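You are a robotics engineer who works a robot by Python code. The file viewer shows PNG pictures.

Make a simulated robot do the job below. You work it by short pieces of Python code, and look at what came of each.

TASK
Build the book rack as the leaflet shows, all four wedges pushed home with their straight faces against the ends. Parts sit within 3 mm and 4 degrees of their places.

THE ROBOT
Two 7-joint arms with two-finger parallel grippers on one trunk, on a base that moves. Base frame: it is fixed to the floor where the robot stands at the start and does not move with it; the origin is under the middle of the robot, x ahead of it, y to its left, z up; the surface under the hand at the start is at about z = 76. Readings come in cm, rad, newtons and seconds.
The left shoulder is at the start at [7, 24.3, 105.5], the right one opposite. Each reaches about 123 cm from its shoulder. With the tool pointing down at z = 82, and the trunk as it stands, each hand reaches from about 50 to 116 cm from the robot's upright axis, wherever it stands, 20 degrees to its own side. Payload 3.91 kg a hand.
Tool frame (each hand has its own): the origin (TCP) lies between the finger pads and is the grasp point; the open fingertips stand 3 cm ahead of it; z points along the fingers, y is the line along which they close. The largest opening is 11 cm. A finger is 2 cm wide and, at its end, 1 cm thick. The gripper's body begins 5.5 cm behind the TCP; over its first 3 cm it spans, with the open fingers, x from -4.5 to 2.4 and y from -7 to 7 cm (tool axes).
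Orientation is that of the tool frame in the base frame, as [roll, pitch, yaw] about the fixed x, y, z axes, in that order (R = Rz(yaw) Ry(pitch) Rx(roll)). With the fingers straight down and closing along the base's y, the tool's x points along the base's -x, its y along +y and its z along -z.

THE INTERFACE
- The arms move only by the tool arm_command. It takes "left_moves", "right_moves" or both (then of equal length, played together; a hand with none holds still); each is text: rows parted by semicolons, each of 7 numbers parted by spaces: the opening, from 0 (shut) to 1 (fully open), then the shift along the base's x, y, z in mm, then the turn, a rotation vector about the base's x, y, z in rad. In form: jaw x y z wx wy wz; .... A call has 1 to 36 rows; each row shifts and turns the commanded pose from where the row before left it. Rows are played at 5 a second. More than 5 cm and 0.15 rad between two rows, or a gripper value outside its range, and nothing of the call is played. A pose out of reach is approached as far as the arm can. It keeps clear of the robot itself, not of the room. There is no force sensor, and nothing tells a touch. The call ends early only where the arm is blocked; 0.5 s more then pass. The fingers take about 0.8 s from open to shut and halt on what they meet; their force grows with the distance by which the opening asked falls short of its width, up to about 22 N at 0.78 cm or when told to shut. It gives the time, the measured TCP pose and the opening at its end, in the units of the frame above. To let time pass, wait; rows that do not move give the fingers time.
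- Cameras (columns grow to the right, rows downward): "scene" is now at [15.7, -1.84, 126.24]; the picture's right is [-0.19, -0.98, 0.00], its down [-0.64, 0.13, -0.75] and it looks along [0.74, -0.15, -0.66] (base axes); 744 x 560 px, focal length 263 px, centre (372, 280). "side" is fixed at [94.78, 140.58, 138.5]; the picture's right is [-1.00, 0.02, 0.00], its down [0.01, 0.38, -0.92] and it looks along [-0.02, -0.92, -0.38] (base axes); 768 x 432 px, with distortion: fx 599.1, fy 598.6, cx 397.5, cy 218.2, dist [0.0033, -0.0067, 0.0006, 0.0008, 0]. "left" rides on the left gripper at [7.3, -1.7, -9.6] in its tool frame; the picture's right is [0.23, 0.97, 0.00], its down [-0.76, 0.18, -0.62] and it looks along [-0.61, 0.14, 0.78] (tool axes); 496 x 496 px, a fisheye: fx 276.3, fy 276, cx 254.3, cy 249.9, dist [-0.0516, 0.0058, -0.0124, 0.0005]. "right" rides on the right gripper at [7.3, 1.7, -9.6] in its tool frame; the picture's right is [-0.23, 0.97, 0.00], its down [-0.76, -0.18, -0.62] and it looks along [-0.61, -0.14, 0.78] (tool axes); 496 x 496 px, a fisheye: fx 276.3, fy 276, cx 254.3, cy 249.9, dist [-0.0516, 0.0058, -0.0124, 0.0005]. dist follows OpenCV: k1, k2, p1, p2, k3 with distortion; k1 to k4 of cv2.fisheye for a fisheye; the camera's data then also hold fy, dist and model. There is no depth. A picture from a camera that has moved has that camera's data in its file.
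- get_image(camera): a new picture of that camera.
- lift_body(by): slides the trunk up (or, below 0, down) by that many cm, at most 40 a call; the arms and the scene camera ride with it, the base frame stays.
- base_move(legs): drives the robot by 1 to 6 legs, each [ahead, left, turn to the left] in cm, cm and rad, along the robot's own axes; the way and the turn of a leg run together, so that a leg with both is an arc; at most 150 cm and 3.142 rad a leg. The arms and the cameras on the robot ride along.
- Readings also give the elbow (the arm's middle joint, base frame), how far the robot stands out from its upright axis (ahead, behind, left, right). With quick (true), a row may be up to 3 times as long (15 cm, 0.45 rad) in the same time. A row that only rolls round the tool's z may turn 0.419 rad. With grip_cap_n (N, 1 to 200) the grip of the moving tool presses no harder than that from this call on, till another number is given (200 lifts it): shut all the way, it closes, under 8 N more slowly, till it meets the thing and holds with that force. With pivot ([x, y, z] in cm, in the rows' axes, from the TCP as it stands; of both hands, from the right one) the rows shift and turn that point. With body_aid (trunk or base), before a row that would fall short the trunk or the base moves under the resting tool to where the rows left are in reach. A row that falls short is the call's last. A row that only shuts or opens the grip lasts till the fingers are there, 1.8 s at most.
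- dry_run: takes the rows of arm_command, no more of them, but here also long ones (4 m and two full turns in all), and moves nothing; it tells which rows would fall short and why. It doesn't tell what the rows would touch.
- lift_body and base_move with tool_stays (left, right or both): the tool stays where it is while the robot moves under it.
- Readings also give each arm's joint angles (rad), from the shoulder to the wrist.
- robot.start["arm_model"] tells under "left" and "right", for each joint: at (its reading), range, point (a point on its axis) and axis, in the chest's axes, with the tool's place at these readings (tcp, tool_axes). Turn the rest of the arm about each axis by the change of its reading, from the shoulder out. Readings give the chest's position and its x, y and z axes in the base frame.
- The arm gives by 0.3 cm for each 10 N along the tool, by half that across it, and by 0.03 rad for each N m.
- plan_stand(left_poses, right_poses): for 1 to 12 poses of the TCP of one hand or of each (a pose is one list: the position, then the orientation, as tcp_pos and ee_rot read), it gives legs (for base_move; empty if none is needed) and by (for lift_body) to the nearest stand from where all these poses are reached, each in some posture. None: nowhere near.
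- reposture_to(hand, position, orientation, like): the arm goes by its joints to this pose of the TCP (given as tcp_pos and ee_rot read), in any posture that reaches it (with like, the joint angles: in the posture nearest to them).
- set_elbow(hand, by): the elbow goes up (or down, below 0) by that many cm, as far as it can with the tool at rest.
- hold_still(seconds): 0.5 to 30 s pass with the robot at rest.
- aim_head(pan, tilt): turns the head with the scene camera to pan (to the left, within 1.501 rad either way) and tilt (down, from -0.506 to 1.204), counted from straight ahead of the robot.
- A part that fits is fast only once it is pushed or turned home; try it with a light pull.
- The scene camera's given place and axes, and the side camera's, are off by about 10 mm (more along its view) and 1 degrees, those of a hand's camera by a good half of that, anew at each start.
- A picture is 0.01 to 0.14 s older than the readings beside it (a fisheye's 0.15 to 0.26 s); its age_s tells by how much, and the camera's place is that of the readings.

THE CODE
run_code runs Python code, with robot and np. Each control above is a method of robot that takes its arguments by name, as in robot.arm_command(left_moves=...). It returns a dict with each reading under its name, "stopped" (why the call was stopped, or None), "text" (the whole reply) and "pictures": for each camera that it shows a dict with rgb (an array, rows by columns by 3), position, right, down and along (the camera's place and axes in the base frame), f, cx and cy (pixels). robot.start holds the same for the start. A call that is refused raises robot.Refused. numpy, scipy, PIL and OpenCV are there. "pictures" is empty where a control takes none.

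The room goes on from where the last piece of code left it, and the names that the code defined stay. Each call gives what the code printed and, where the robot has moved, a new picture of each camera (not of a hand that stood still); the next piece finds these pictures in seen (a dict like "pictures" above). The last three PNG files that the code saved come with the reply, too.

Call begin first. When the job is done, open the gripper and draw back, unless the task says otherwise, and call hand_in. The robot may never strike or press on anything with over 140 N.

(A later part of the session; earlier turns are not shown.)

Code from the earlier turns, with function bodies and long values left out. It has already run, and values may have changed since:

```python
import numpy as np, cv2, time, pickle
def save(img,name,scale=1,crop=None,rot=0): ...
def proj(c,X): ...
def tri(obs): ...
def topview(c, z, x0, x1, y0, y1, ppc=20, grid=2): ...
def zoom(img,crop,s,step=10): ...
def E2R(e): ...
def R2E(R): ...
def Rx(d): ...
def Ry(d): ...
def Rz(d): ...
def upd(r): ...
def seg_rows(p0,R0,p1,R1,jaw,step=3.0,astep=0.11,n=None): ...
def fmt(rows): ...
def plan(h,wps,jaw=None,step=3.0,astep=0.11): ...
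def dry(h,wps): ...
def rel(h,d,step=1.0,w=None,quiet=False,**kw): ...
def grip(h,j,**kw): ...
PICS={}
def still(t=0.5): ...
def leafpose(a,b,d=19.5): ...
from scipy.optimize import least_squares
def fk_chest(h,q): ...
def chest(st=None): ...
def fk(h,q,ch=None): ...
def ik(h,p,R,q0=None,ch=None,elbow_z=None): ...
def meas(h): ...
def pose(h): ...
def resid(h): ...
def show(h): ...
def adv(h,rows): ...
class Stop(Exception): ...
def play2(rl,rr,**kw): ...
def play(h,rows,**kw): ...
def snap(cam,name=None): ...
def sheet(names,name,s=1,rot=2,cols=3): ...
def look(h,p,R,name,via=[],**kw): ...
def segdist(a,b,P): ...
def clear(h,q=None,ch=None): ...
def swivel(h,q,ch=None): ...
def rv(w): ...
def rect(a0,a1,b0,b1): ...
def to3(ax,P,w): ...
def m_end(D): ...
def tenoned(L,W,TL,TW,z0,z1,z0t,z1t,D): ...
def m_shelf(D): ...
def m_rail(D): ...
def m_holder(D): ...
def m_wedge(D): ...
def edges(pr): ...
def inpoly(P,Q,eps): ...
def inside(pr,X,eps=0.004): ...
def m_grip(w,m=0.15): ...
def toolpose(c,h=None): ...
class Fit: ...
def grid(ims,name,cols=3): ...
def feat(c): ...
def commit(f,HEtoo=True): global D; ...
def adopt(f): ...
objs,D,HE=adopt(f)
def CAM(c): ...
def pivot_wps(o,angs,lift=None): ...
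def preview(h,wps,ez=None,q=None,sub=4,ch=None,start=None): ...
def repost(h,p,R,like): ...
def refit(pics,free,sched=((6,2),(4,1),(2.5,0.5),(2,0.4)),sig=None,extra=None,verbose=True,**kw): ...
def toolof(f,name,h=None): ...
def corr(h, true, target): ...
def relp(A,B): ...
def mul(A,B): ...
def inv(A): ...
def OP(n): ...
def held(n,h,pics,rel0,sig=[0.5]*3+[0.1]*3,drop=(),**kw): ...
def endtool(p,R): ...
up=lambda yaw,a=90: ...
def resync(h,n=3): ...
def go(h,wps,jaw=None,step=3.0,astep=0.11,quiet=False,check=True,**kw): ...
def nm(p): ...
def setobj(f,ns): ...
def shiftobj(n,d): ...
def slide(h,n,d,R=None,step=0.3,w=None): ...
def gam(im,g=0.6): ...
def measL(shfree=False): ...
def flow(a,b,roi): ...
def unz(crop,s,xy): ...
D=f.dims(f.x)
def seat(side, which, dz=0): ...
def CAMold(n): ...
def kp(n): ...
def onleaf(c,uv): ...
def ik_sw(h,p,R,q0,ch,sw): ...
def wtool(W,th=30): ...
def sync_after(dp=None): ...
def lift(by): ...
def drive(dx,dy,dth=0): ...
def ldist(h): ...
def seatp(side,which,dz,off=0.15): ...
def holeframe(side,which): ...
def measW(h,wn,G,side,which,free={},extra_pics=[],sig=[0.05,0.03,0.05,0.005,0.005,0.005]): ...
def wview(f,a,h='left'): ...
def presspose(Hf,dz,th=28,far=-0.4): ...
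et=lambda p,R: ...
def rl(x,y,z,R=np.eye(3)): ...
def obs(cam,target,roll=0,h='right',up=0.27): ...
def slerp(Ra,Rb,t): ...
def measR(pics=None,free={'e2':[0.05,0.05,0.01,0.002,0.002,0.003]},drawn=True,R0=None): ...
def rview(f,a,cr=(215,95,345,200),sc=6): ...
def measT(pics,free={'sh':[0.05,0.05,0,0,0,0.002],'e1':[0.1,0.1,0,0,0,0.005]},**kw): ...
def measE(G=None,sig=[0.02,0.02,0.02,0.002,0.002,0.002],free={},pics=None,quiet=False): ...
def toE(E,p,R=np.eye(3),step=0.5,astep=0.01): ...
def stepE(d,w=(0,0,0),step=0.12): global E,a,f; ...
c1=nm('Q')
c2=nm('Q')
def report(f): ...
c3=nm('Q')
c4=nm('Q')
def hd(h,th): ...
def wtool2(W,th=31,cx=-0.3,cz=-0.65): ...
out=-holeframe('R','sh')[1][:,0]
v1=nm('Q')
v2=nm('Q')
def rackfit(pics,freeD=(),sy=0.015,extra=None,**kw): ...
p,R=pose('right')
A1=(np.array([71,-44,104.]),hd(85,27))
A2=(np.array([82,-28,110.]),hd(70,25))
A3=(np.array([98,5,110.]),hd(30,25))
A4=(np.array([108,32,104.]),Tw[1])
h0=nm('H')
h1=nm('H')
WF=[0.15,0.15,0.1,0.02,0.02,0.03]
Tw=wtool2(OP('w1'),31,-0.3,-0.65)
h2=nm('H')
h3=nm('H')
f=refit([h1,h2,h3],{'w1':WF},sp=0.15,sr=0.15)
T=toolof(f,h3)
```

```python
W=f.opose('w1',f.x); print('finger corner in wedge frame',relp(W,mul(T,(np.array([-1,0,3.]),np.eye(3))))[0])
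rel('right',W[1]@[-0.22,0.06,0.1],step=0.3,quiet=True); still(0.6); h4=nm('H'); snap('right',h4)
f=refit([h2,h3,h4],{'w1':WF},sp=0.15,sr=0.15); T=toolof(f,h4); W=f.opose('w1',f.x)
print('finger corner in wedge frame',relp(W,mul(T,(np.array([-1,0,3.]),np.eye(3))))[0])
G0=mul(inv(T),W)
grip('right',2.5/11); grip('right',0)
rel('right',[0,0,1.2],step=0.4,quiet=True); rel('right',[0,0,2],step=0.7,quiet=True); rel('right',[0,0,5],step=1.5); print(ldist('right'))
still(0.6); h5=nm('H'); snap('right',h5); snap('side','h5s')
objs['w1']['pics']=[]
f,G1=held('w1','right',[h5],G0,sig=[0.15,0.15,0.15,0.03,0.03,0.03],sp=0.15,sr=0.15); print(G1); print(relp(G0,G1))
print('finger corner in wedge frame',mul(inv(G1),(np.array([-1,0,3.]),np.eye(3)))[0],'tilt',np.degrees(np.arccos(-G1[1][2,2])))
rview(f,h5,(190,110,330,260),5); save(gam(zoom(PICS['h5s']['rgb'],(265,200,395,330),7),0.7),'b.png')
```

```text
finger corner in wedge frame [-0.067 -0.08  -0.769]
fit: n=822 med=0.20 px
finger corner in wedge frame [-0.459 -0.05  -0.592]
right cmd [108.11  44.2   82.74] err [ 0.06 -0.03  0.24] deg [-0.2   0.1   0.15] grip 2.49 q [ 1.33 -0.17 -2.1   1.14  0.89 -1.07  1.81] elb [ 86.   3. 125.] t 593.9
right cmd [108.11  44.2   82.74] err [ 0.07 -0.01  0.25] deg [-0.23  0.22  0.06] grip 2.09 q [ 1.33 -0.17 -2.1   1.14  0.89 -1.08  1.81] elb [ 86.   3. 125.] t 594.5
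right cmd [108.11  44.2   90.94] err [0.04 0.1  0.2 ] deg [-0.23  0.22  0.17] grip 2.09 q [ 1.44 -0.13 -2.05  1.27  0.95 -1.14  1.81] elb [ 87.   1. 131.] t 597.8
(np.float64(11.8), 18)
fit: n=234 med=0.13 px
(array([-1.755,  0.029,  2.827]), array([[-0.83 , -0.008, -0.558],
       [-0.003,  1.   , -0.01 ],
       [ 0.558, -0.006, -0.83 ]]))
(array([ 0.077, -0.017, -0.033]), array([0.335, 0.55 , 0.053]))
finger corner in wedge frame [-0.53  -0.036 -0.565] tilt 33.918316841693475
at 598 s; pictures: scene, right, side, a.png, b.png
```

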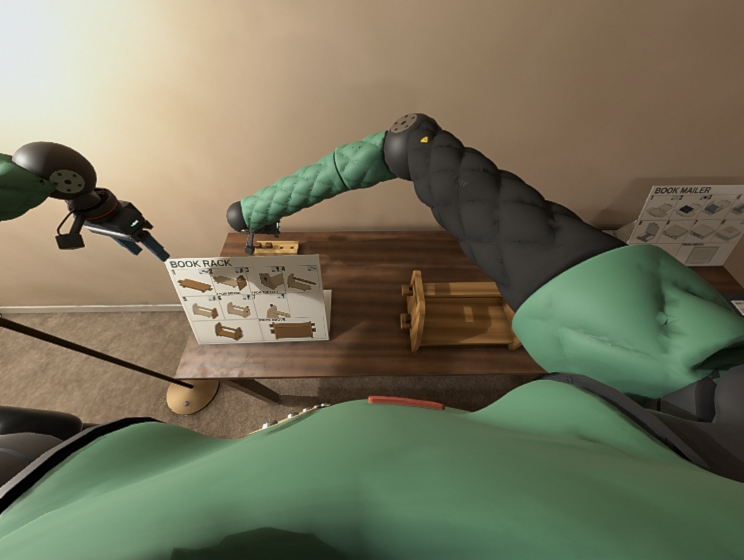

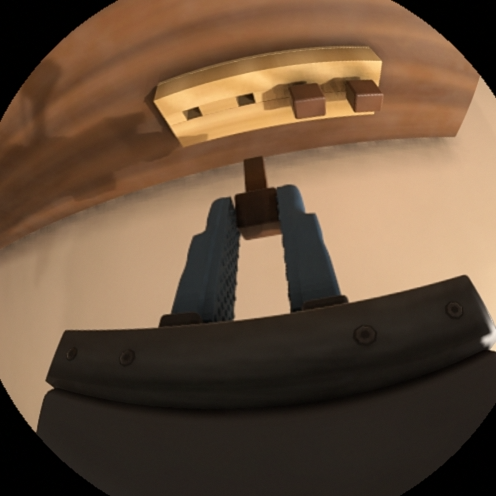

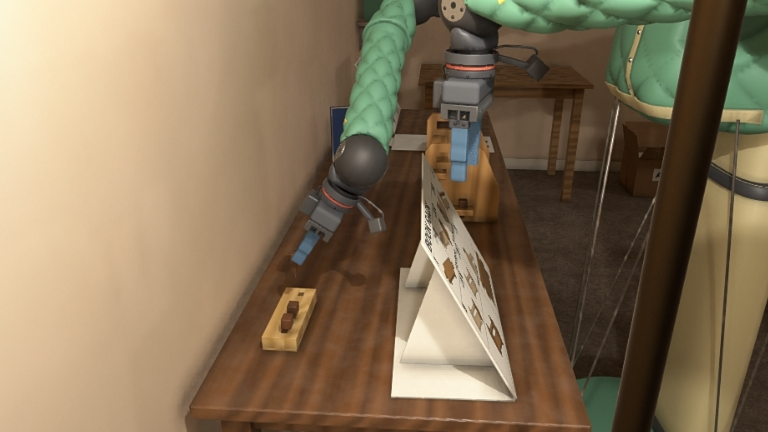

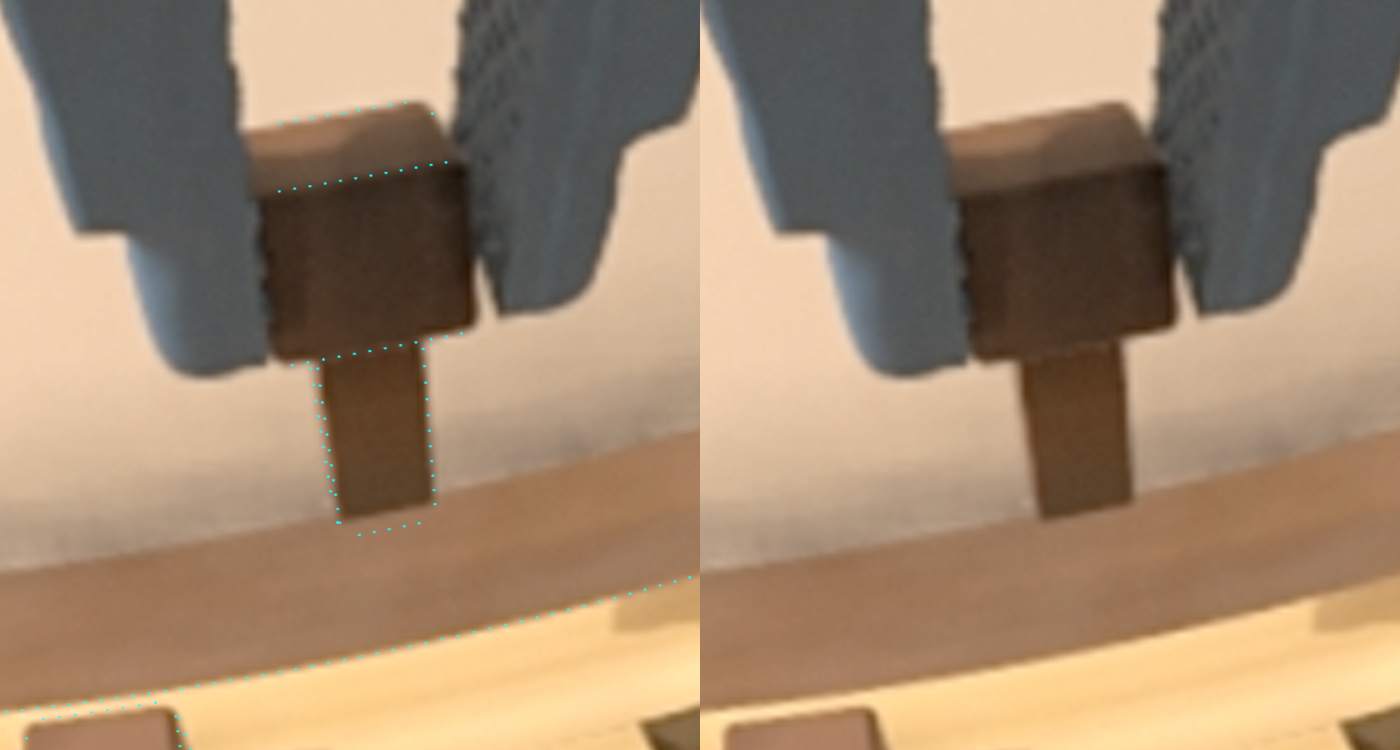

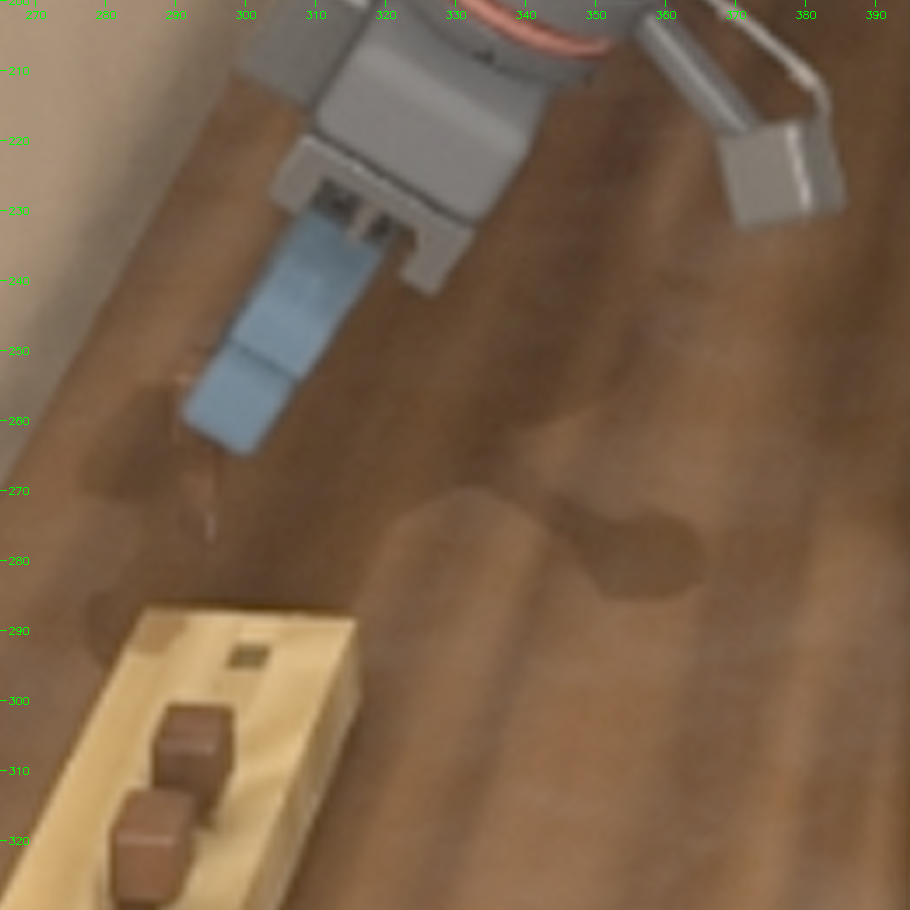

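```python
p,R=pose('right')
go('right',[(p+[2,0,13],R)],step=2.5); still(0.6); h6=nm('H'); snap('right',h6); snap('side','h6s')
f,G1b=held('w1','right',[h6,'h6s'],G1,sig=[0.15,0.15,0.15,0.03,0.03,0.03],sp=0.15,sr=0.15); print(relp(G1,G1b))
print('finger corner in wedge frame',mul(inv(G1b),(np.array([-1,0,3.]),np.eye(3)))[0],'tilt',np.degrees(np.arccos(-G1b[1][2,2])))
rview(f,h6,(210,130,310,250),7)
u=proj(f.cam(PICS['h6s'],f.x),mul(pose('right'),G1)[0])[0].astype(int); cr=(u[0]-25,u[1]-25,u[0]+35,u[1]+40)
grid([gam(f.draw('h6s',12,cr,0),0.8),gam(zoom(PICS['h6s']['rgb'],cr,12,0),0.8)],'b.png',2)
```

```text
right cmd [110.11  44.2  103.94] err [0.06 0.08 0.2 ] deg [-0.23  0.22  0.06] grip 2.09 q [ 1.57 -0.08 -1.95  1.35  1.05 -1.23  1.73] elb [ 88.  -1. 139.] t 600.3
fit: n=325 med=0.52 px
(array([ 0.034, -0.009, -0.014]), array([0.086, 0.06 , 0.144]))
finger corner in wedge frame [-0.563 -0.027 -0.551] tilt 33.97956464928873
at 601 s; pictures: scene, right, side, a.png, b.png
```

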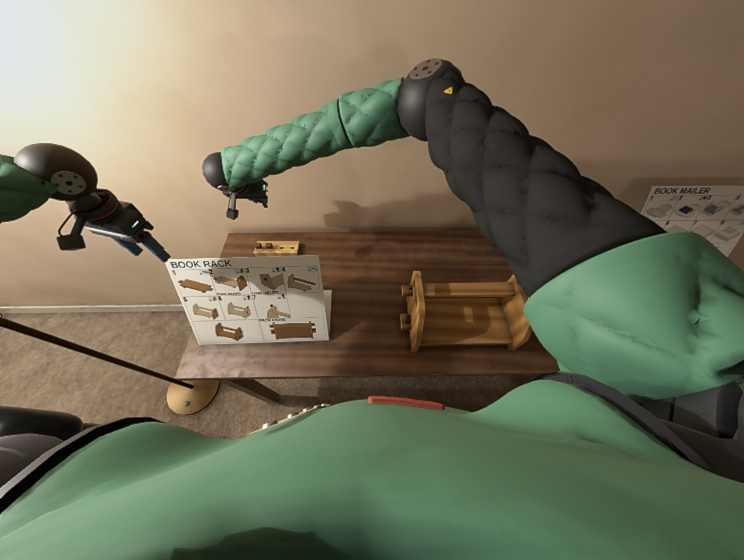

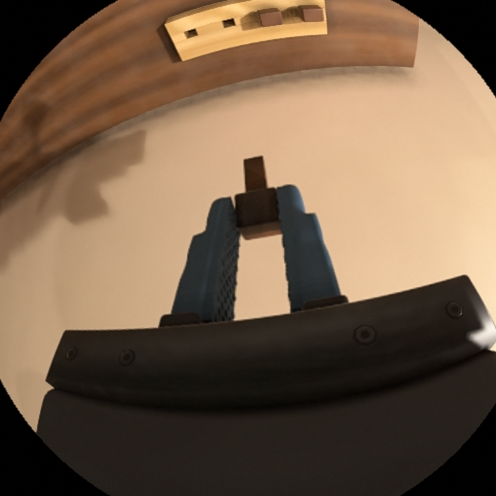

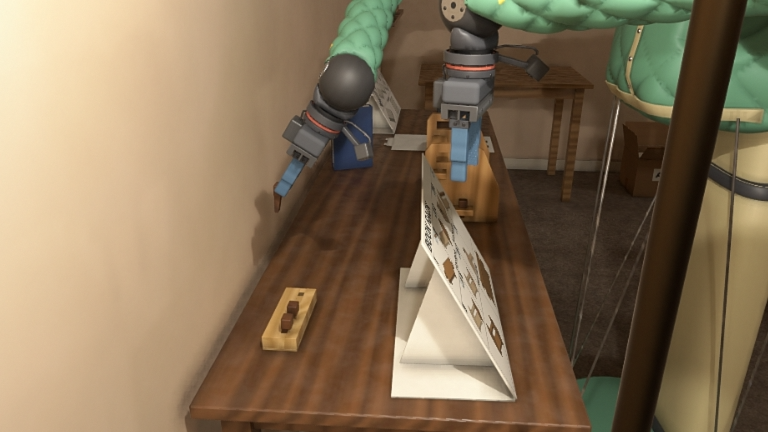

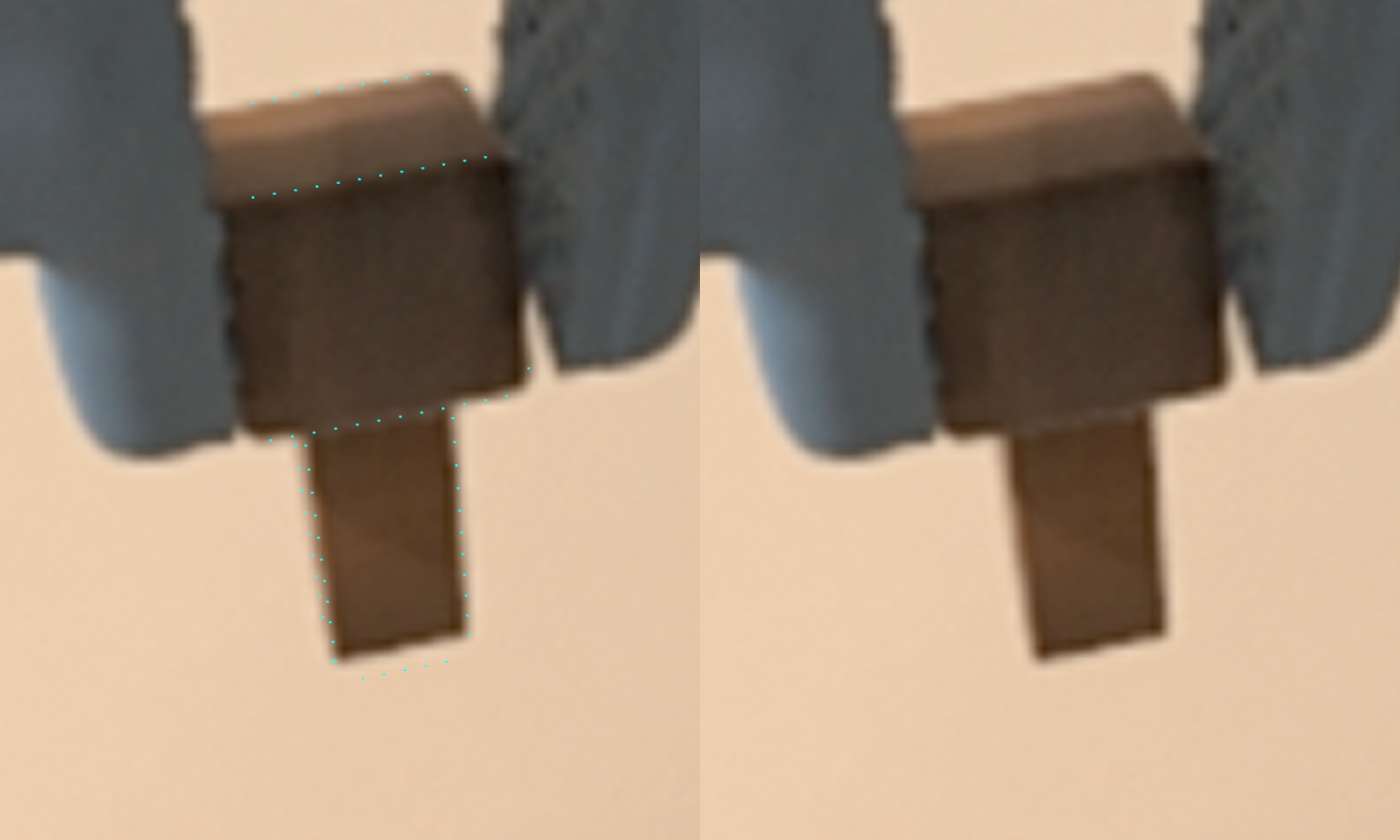

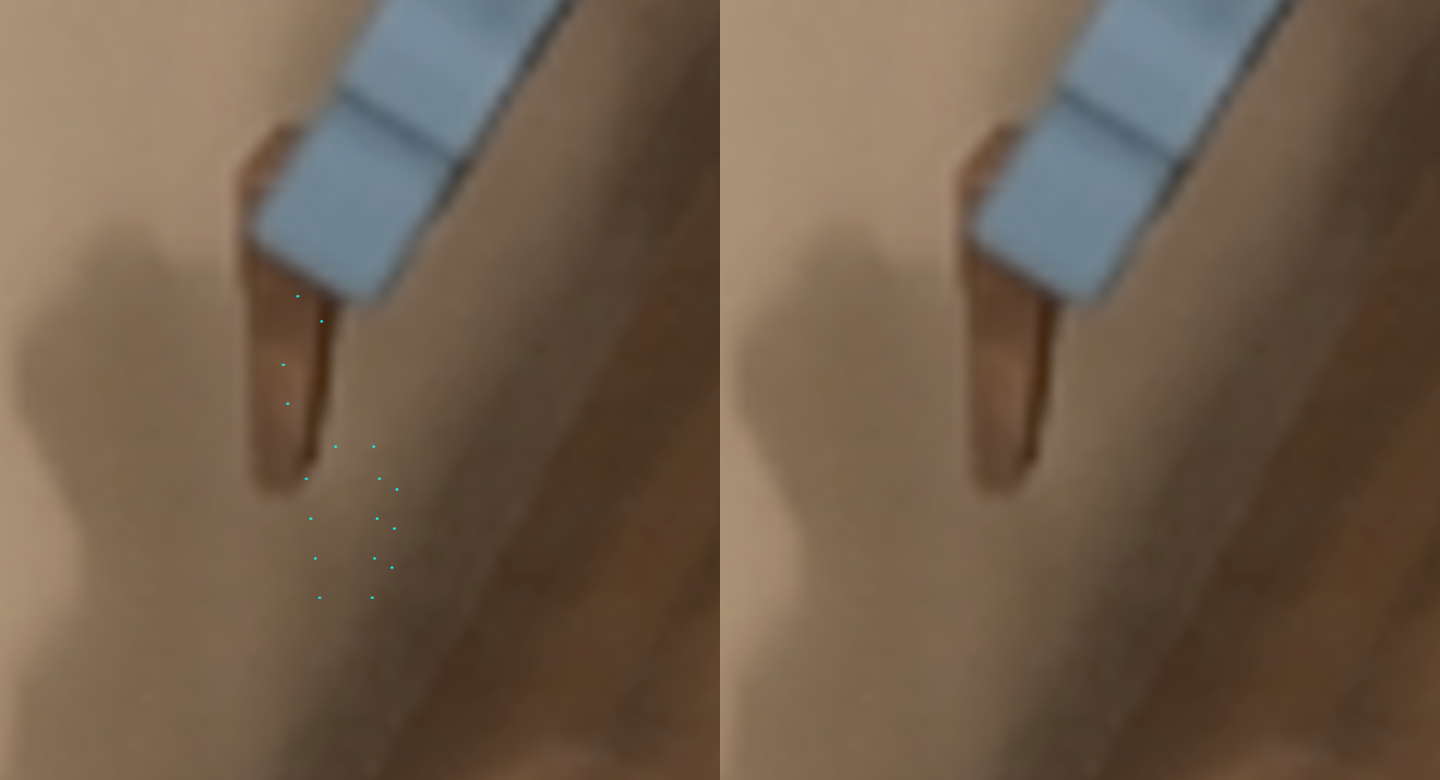

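```python
print(HE['side'])
c=PICS['h6s']; f=refit(['h6s'],{},sched=(),verbose=False)
cam=f.cam(c,f.x)
im=zoom(c['rgb'],(250,100,520,360),4)
for o in f.samples(f.pics[0],step=3):
    for u in o['uv']: cv2.circle(im,tuple(np.round((u-[250,100])*4).astype(int)),1,(0,255,255),-1)
T=toolpose(c,'right')
for P in([-1,2.05,3],[1,2.05,3]):
    u=proj(cam,mul(T,(np.array(P),np.eye(3)))[0])[0]; print(u); cv2.circle(im,tuple(np.round((u-[250,100])*4).astype(int)),3,(255,0,0),-1)
save(im,'a.png')
```

```text
(array([ 94.78, 140.58, 138.5 ]), array([[-1.   ,  0.009, -0.02 ],
       [ 0.022,  0.385, -0.923],
       [ 0.   , -0.923, -0.385]]))
[278.26  202.923]
[288.604 209.054]
at 601 s; pictures: a.png
```

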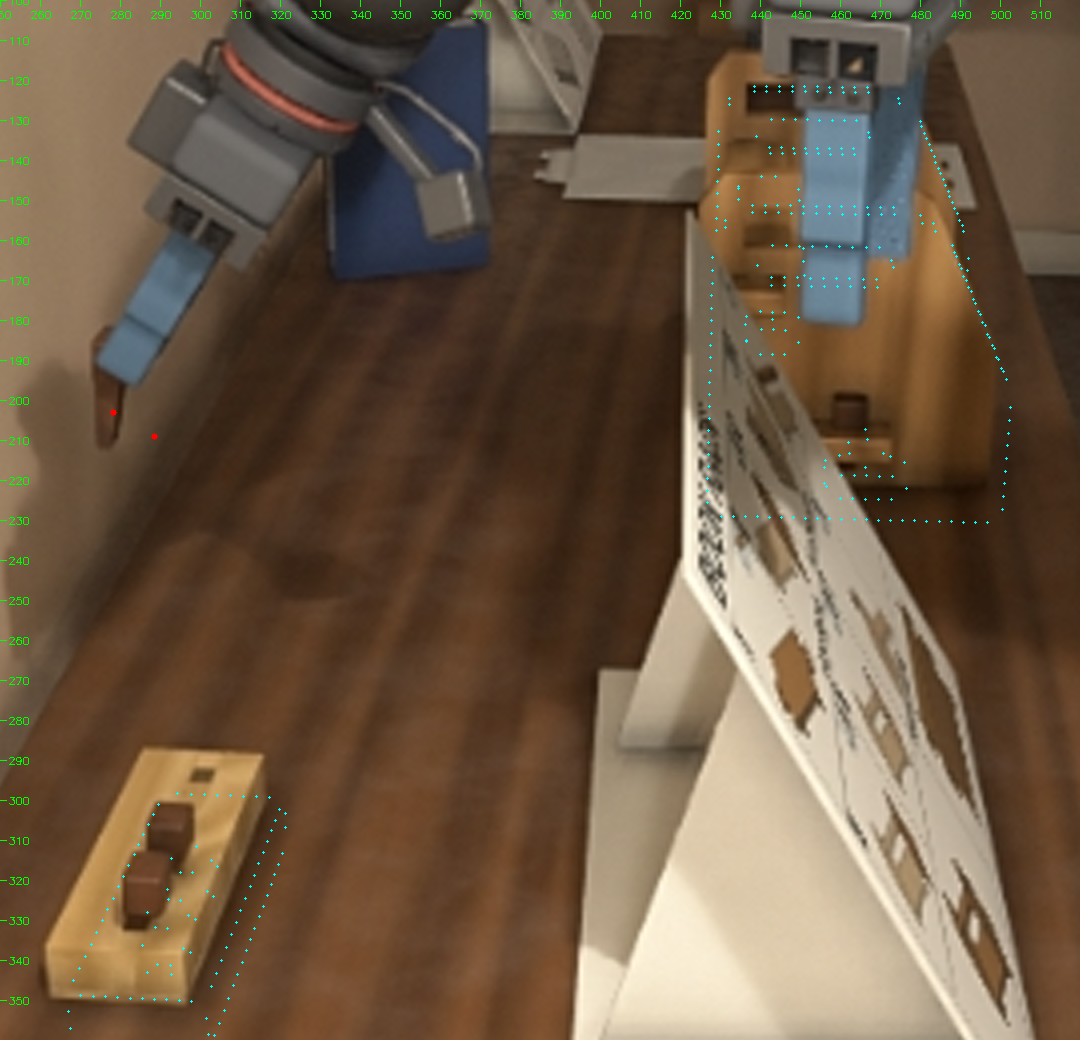

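```python
Ho=OP('ho'); w,l,hh=D['oW']/2,D['oL']/2,D['oH']
P=[mul(Ho,(np.array(v),np.eye(3)))[0] for v in([w,-l,hh],[-w,-l,hh],[w,l,hh],[-w,l,hh],[w,l,0],[-w,l,0])]
U=[(285.7,286.5),(316,288.5),(261.3,335.8),(296.5,337.8),(262.3,348.8),(296.8,351)]
P+=[mul(OP('e2'),(np.array([-9.5,0.8,0]),np.eye(3)))[0]]; U+=[(496.7,222)]
P+=[mul(T,(np.array(v),np.eye(3)))[0] for v in([-1,2.05,3],[1,2.05,3])]; U+=[(274.0,190),(284,196.2)]
TL=toolpose(c,'left'); P+=[mul(TL,(np.array(v),np.eye(3)))[0] for v in([-1,4.22,3],[1,4.22,3])]; U+=[(450.3,180),(465.5,180.7)]
P=np.array(P); U=np.array(U); t0,R0_=HE['side']; u_,s_,vt=np.linalg.svd(R0_); R0_=u_@vt
def camS(x):
    d={k:c[k] for k in('f','fy','cx','cy','dist','model')}; Rc=rv(x[3:])@R0_; d.update(position=t0+x[:3],right=Rc[:,0],down=Rc[:,1],along=Rc[:,2]); return d
s=least_squares(lambda x:np.r_[(proj(camS(x),P)-U).ravel()/0.6,x[:3]/1.2,x[3:]/0.02],np.zeros(6)); print(s.x[:3],np.degrees(s.x[3:]),(proj(camS(s.x),P)-U).round(1).tolist())
HE['side']=(t0+s.x[:3],rv(s.x[3:])@R0_)
Gn=mul(inv(wtool2((np.zeros(3),np.eye(3)),30.5,-0.25,-0.65)),(np.zeros(3),np.eye(3)))
f,G1b=held('w1','right',[h6,'h6s'],Gn,sig=[0.15,0.15,0.15,0.02,0.03,0.02],sp=0.15,sr=0.15,sched=((3,1),(2,0.5),(2,0.4)))
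print('finger corner in wedge frame',mul(inv(G1b),(np.array([-1,0,3.]),np.eye(3)))[0],'tilt',np.degrees(np.arccos(-G1b[1][2,2])))
rview(f,h6,(210,130,310,250),7)
cr=(255,170,305,220)
grid([gam(f.draw('h6s',15,cr,0),0.8),gam(zoom(PICS['h6s']['rgb'],cr,15,0),0.8)],'b.png',2)
```

```text
[-0.192  0.12  -0.974] [ 0.58   0.562 -0.069] [[0.2, 0.1], [0.2, -0.4], [-0.1, 0.4], [-0.5, 0.3], [0.0, -0.2], [0.0, -0.5], [-0.1, -0.0], [-0.1, 0.2], [0.2, 0.3], [0.3, -0.6], [-0.1, 0.4]]
fit: n=360 med=0.28 px
finger corner in wedge frame [-0.378 -0.043 -0.724] tilt 30.565213807416583
at 601 s; pictures: a.png, b.png
```

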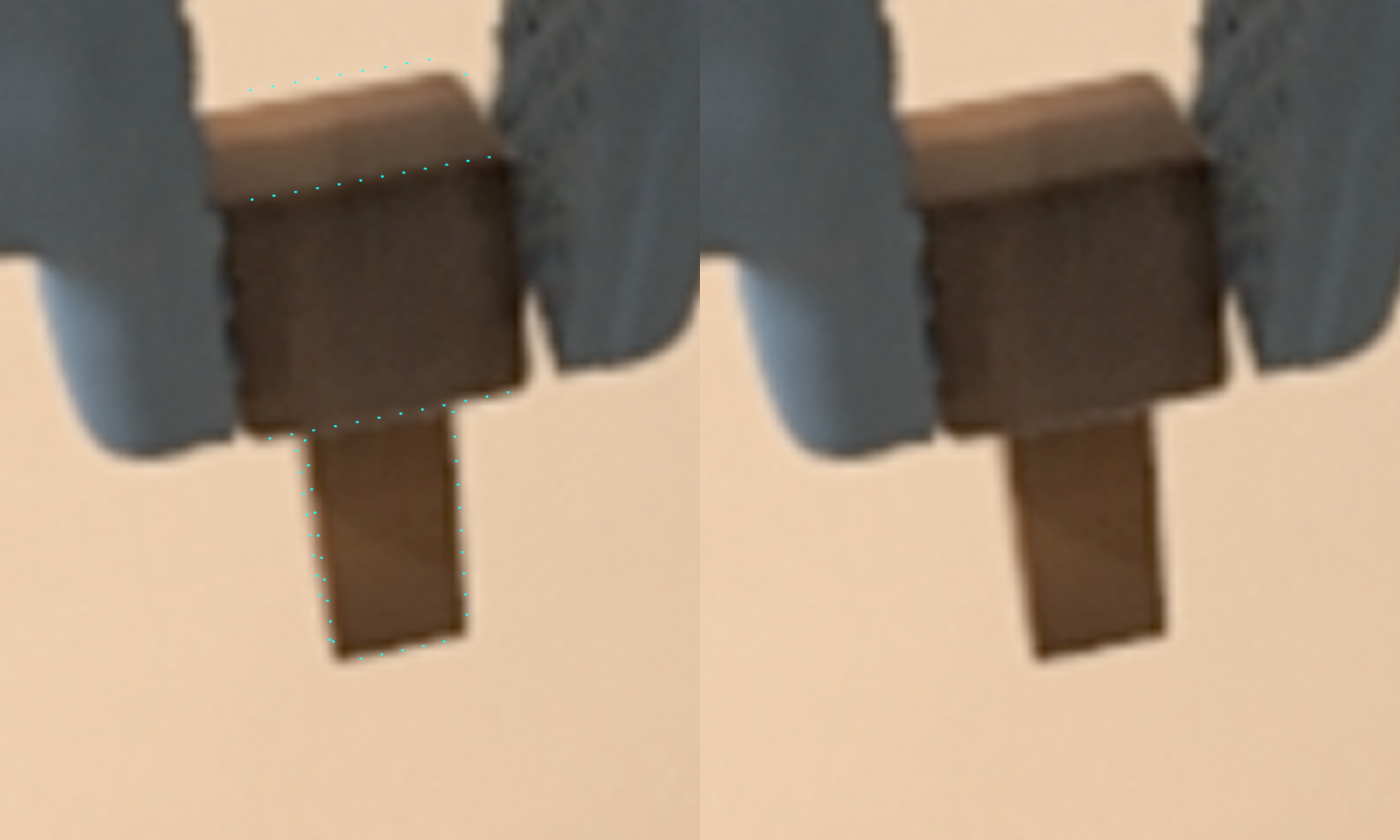

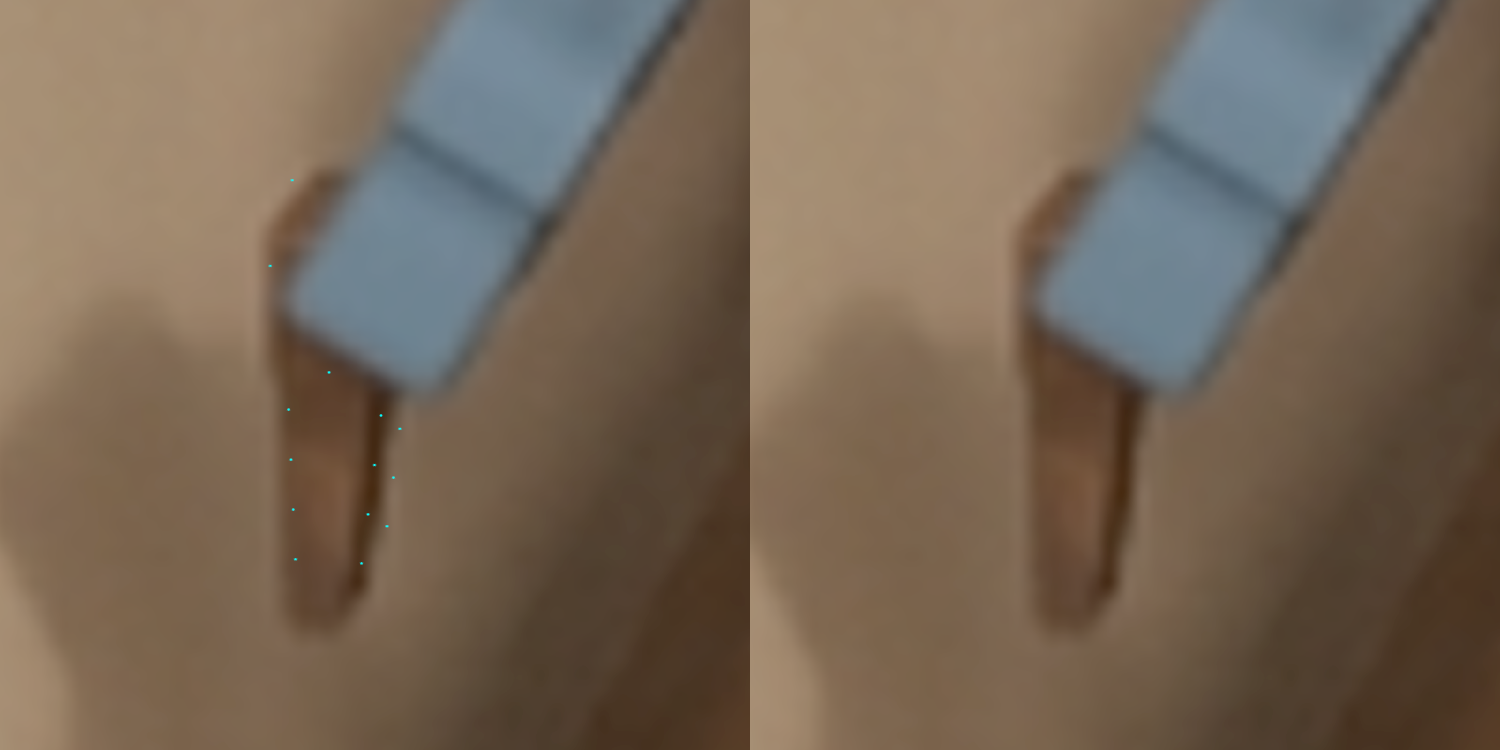

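```python
G1=mul(G1b,(np.array([0.06,0,0]),Ry(-0.3)))
print('tilt',np.degrees(np.arccos(-G1[1][2,2])))
BL=D['wz']+D['bl']
def wpose(Hf,tip,G): return mul(mul(Hf,(np.array(tip,float)+[0,0,BL],np.eye(3))),inv(G))
Hf=holeframe('R','sh')
A4=(np.array([107,28,108.]),hd(0,30)); A3=(np.array([98,5,111.]),hd(30,25)); A2=(np.array([82,-28,111.]),hd(70,25)); A1=(np.array([71,-44,105.]),hd(85,29))
go('right',[A4,A3,A2,A1],step=3)
go('right',[wpose(Hf,(-3.5,0,6),G1)],step=2)
go('right',[wpose(Hf,(-1.2,0,1.5),G1)],step=1.2)
SG=[0.02,0.03,0.02,0.002,0.002,0.002]
f,a,tip,Hf=measW('right','w1',G1,'R','sh',sig=SG); wview(f,a,'right')
```

```text
tilt 30.2652209983213
right cmd [ 71. -44. 105.] err [ 0.02 -0.08  0.12] deg [-0.19 -0.06 -0.15] grip 2.09 q [ 1.87  1.89 -2.17  2.07  1.84 -1.21 -1.4 ] elb [ 22. -61. 134.] t 610.5
right cmd [ 70.84 -40.56  92.85] err [-0.02 -0.16 -0.09] deg [-0.02 -0.08 -0.06] grip 2.09 q [ 1.52  1.7  -2.17  2.01  1.9  -0.83 -1.5 ] elb [ 30. -63. 138.] t 613.3
right cmd [ 71.03 -38.27  88.35] err [ 0.2  -0.11  0.05] deg [-0.3  -0.06 -0.06] grip 2.09 q [ 1.46  1.61 -2.22  1.99  1.91 -0.7  -1.49] elb [ 35. -63. 138.] t 615.0
tip in hole frame [-1.301 -0.215  1.508] head underside 4.71 rot [-0.1  0.2  0. ] in-hand shift [-0. -0. -0.]
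at 616 s; pictures: scene, right, side, a.png
```

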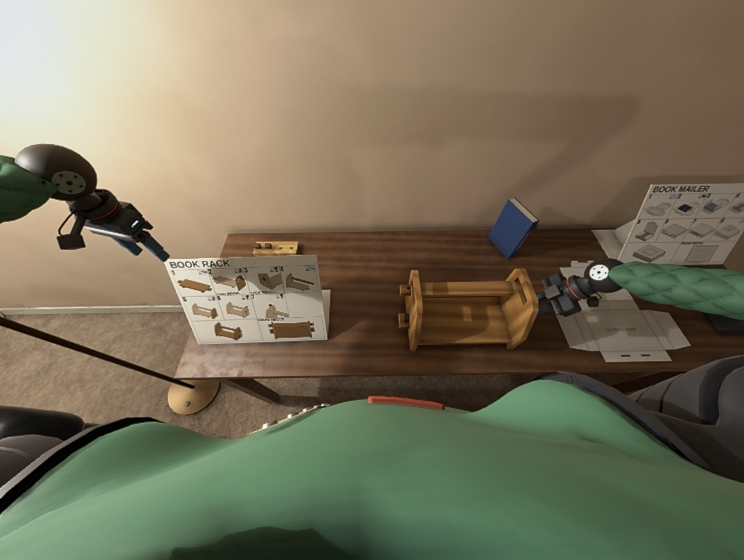

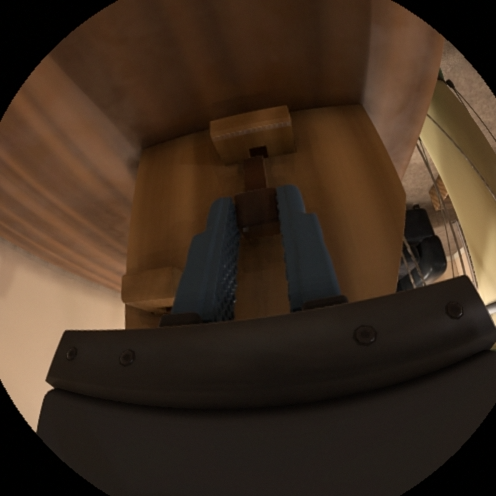

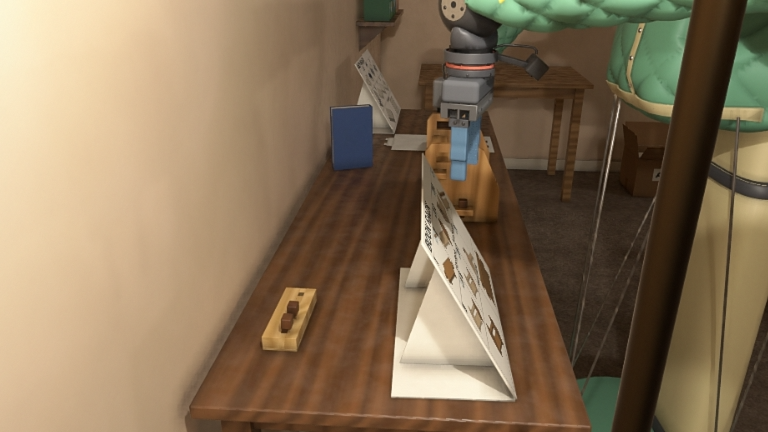

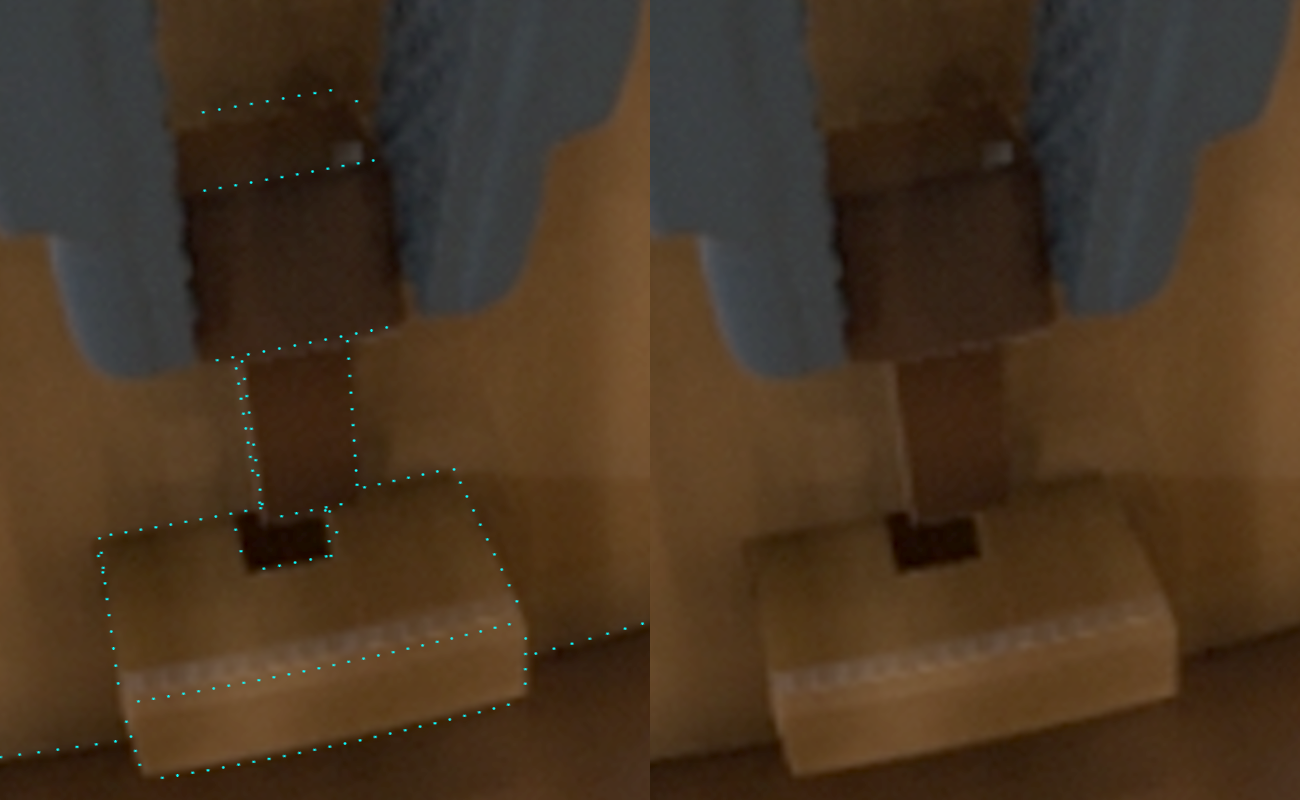

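```python
def toW(h,wn,G,side,which,goal,step=0.4,gain=1.0):
    global f,a,tip,Hf
    d=(np.array(goal,float)-tip)*gain; rel(h,Hf[1]@d,step=step,quiet=True)
    f,a,tip,Hf=measW(h,wn,G,side,which,sig=SG)
toW('right','w1',G1,'R','sh',(-0.5,0,0.8))
toW('right','w1',G1,'R','sh',(-0.27,0,0.35))
if abs(tip[1])>0.04 or abs(tip[0]+0.25)>0.1: toW('right','w1',G1,'R','sh',(-0.25,0,0.2),gain=0.8)
wview(f,a,'right')
```

```text
tip in hole frame [-0.489  0.078  0.779] head underside 3.98 rot [-0.   0.3  0. ] in-hand shift [-0. -0. -0.]
tip in hole frame [-0.199 -0.071  0.382] head underside 3.58 rot [-0.1  0.3  0. ] in-hand shift [-0. -0. -0.]
tip in hole frame [-0.343  0.004  0.175] head underside 3.37 rot [-0.1  0.2  0.1] in-hand shift [-0. -0. -0.]
at 620 s; pictures: scene, right, side, a.png
```

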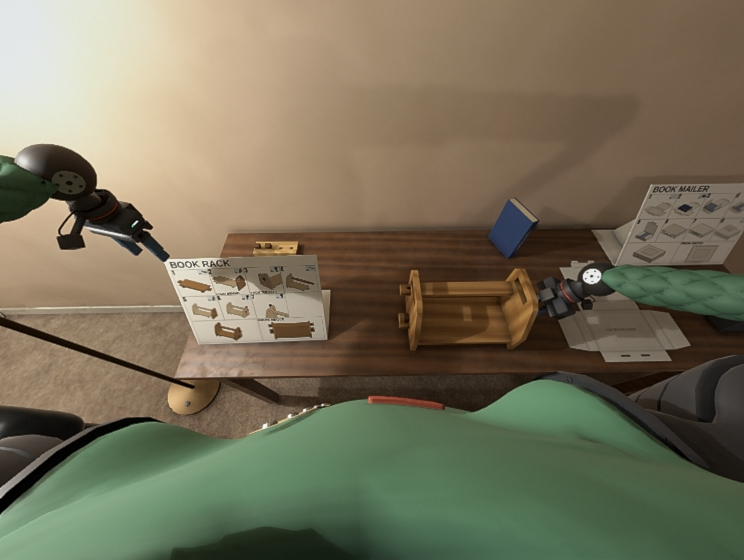

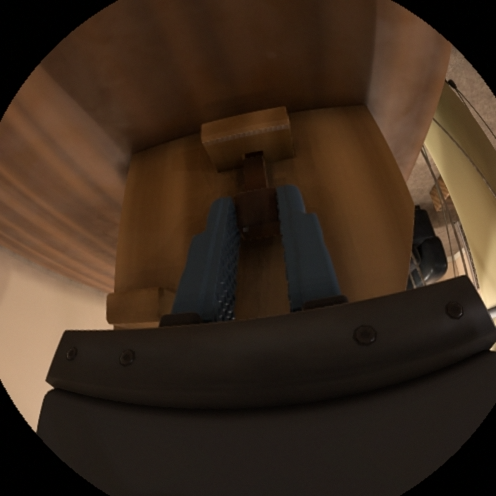

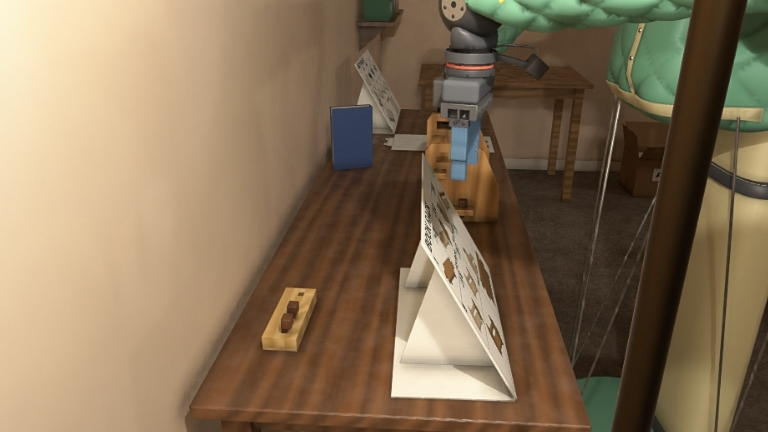

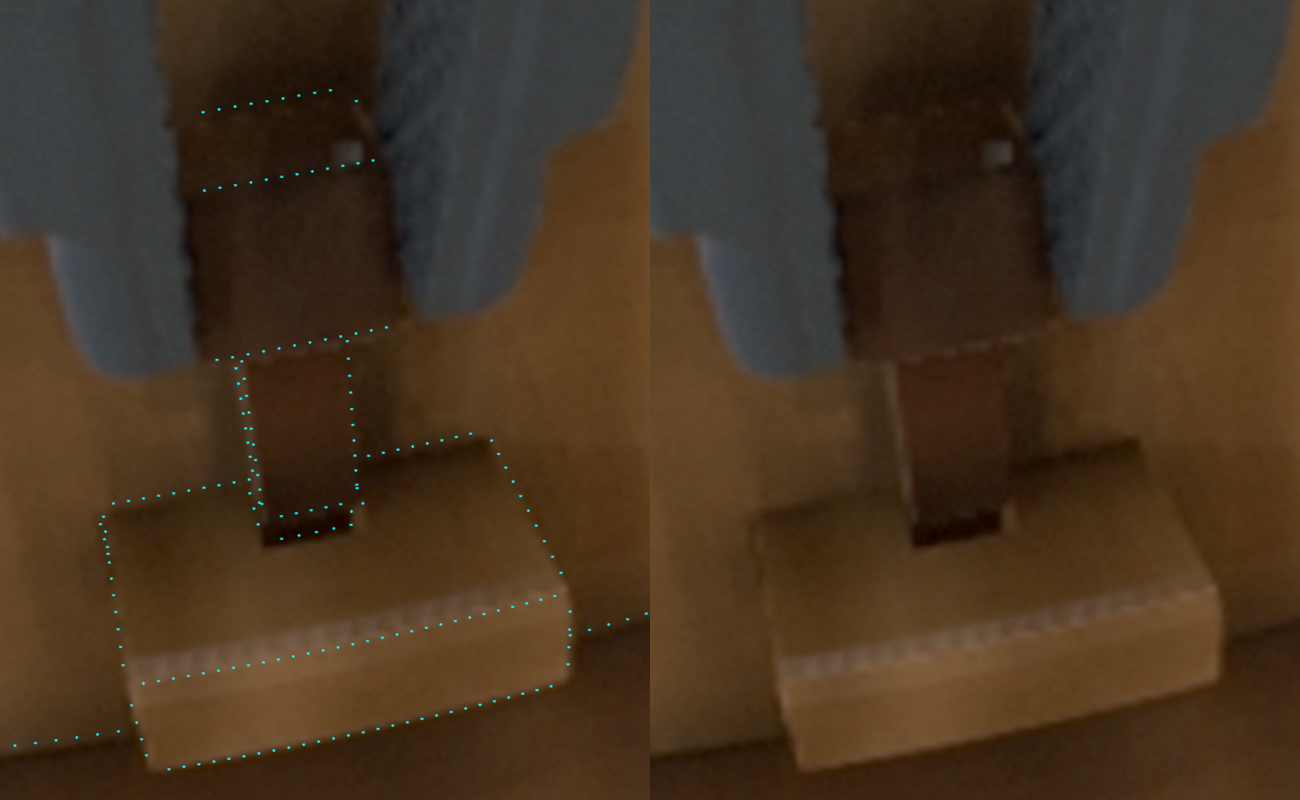

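```python
toW('right','w1',G1,'R','sh',(-0.27,0,-0.5),step=0.2)
if tip[2]<-0.35:
    toW('right','w1',G1,'R','sh',(-0.15,0,-1.3),step=0.25)
    toW('right','w1',G1,'R','sh',(-0.08,0,-2.2),step=0.25)
show('right'); wview(f,a,'right')
```

```text
tip in hole frame [-0.218  0.033 -0.528] head underside 2.67 rot [-0.1  0.2  0.1] in-hand shift [-0. -0.  0.]
tip in hole frame [-0.015  0.054 -1.333] head underside 1.87 rot [-0.   0.2  0.1] in-hand shift [0. 0. 0.]
tip in hole frame [-0.179  0.054 -2.205] head underside 1.00 rot [-0.   0.2 -0. ] in-hand shift [-0. -0.  0.]
right cmd [ 71.02 -37.21  84.75] err [ 0.05 -0.04  0.11] deg [-0.19 -0.07  0.  ] grip 2.09 q [ 1.4   1.55 -2.24  1.96  1.93 -0.61 -1.51] elb [ 38. -63. 137.] t 625.5
at 626 s; pictures: scene, right, side, a.png
```

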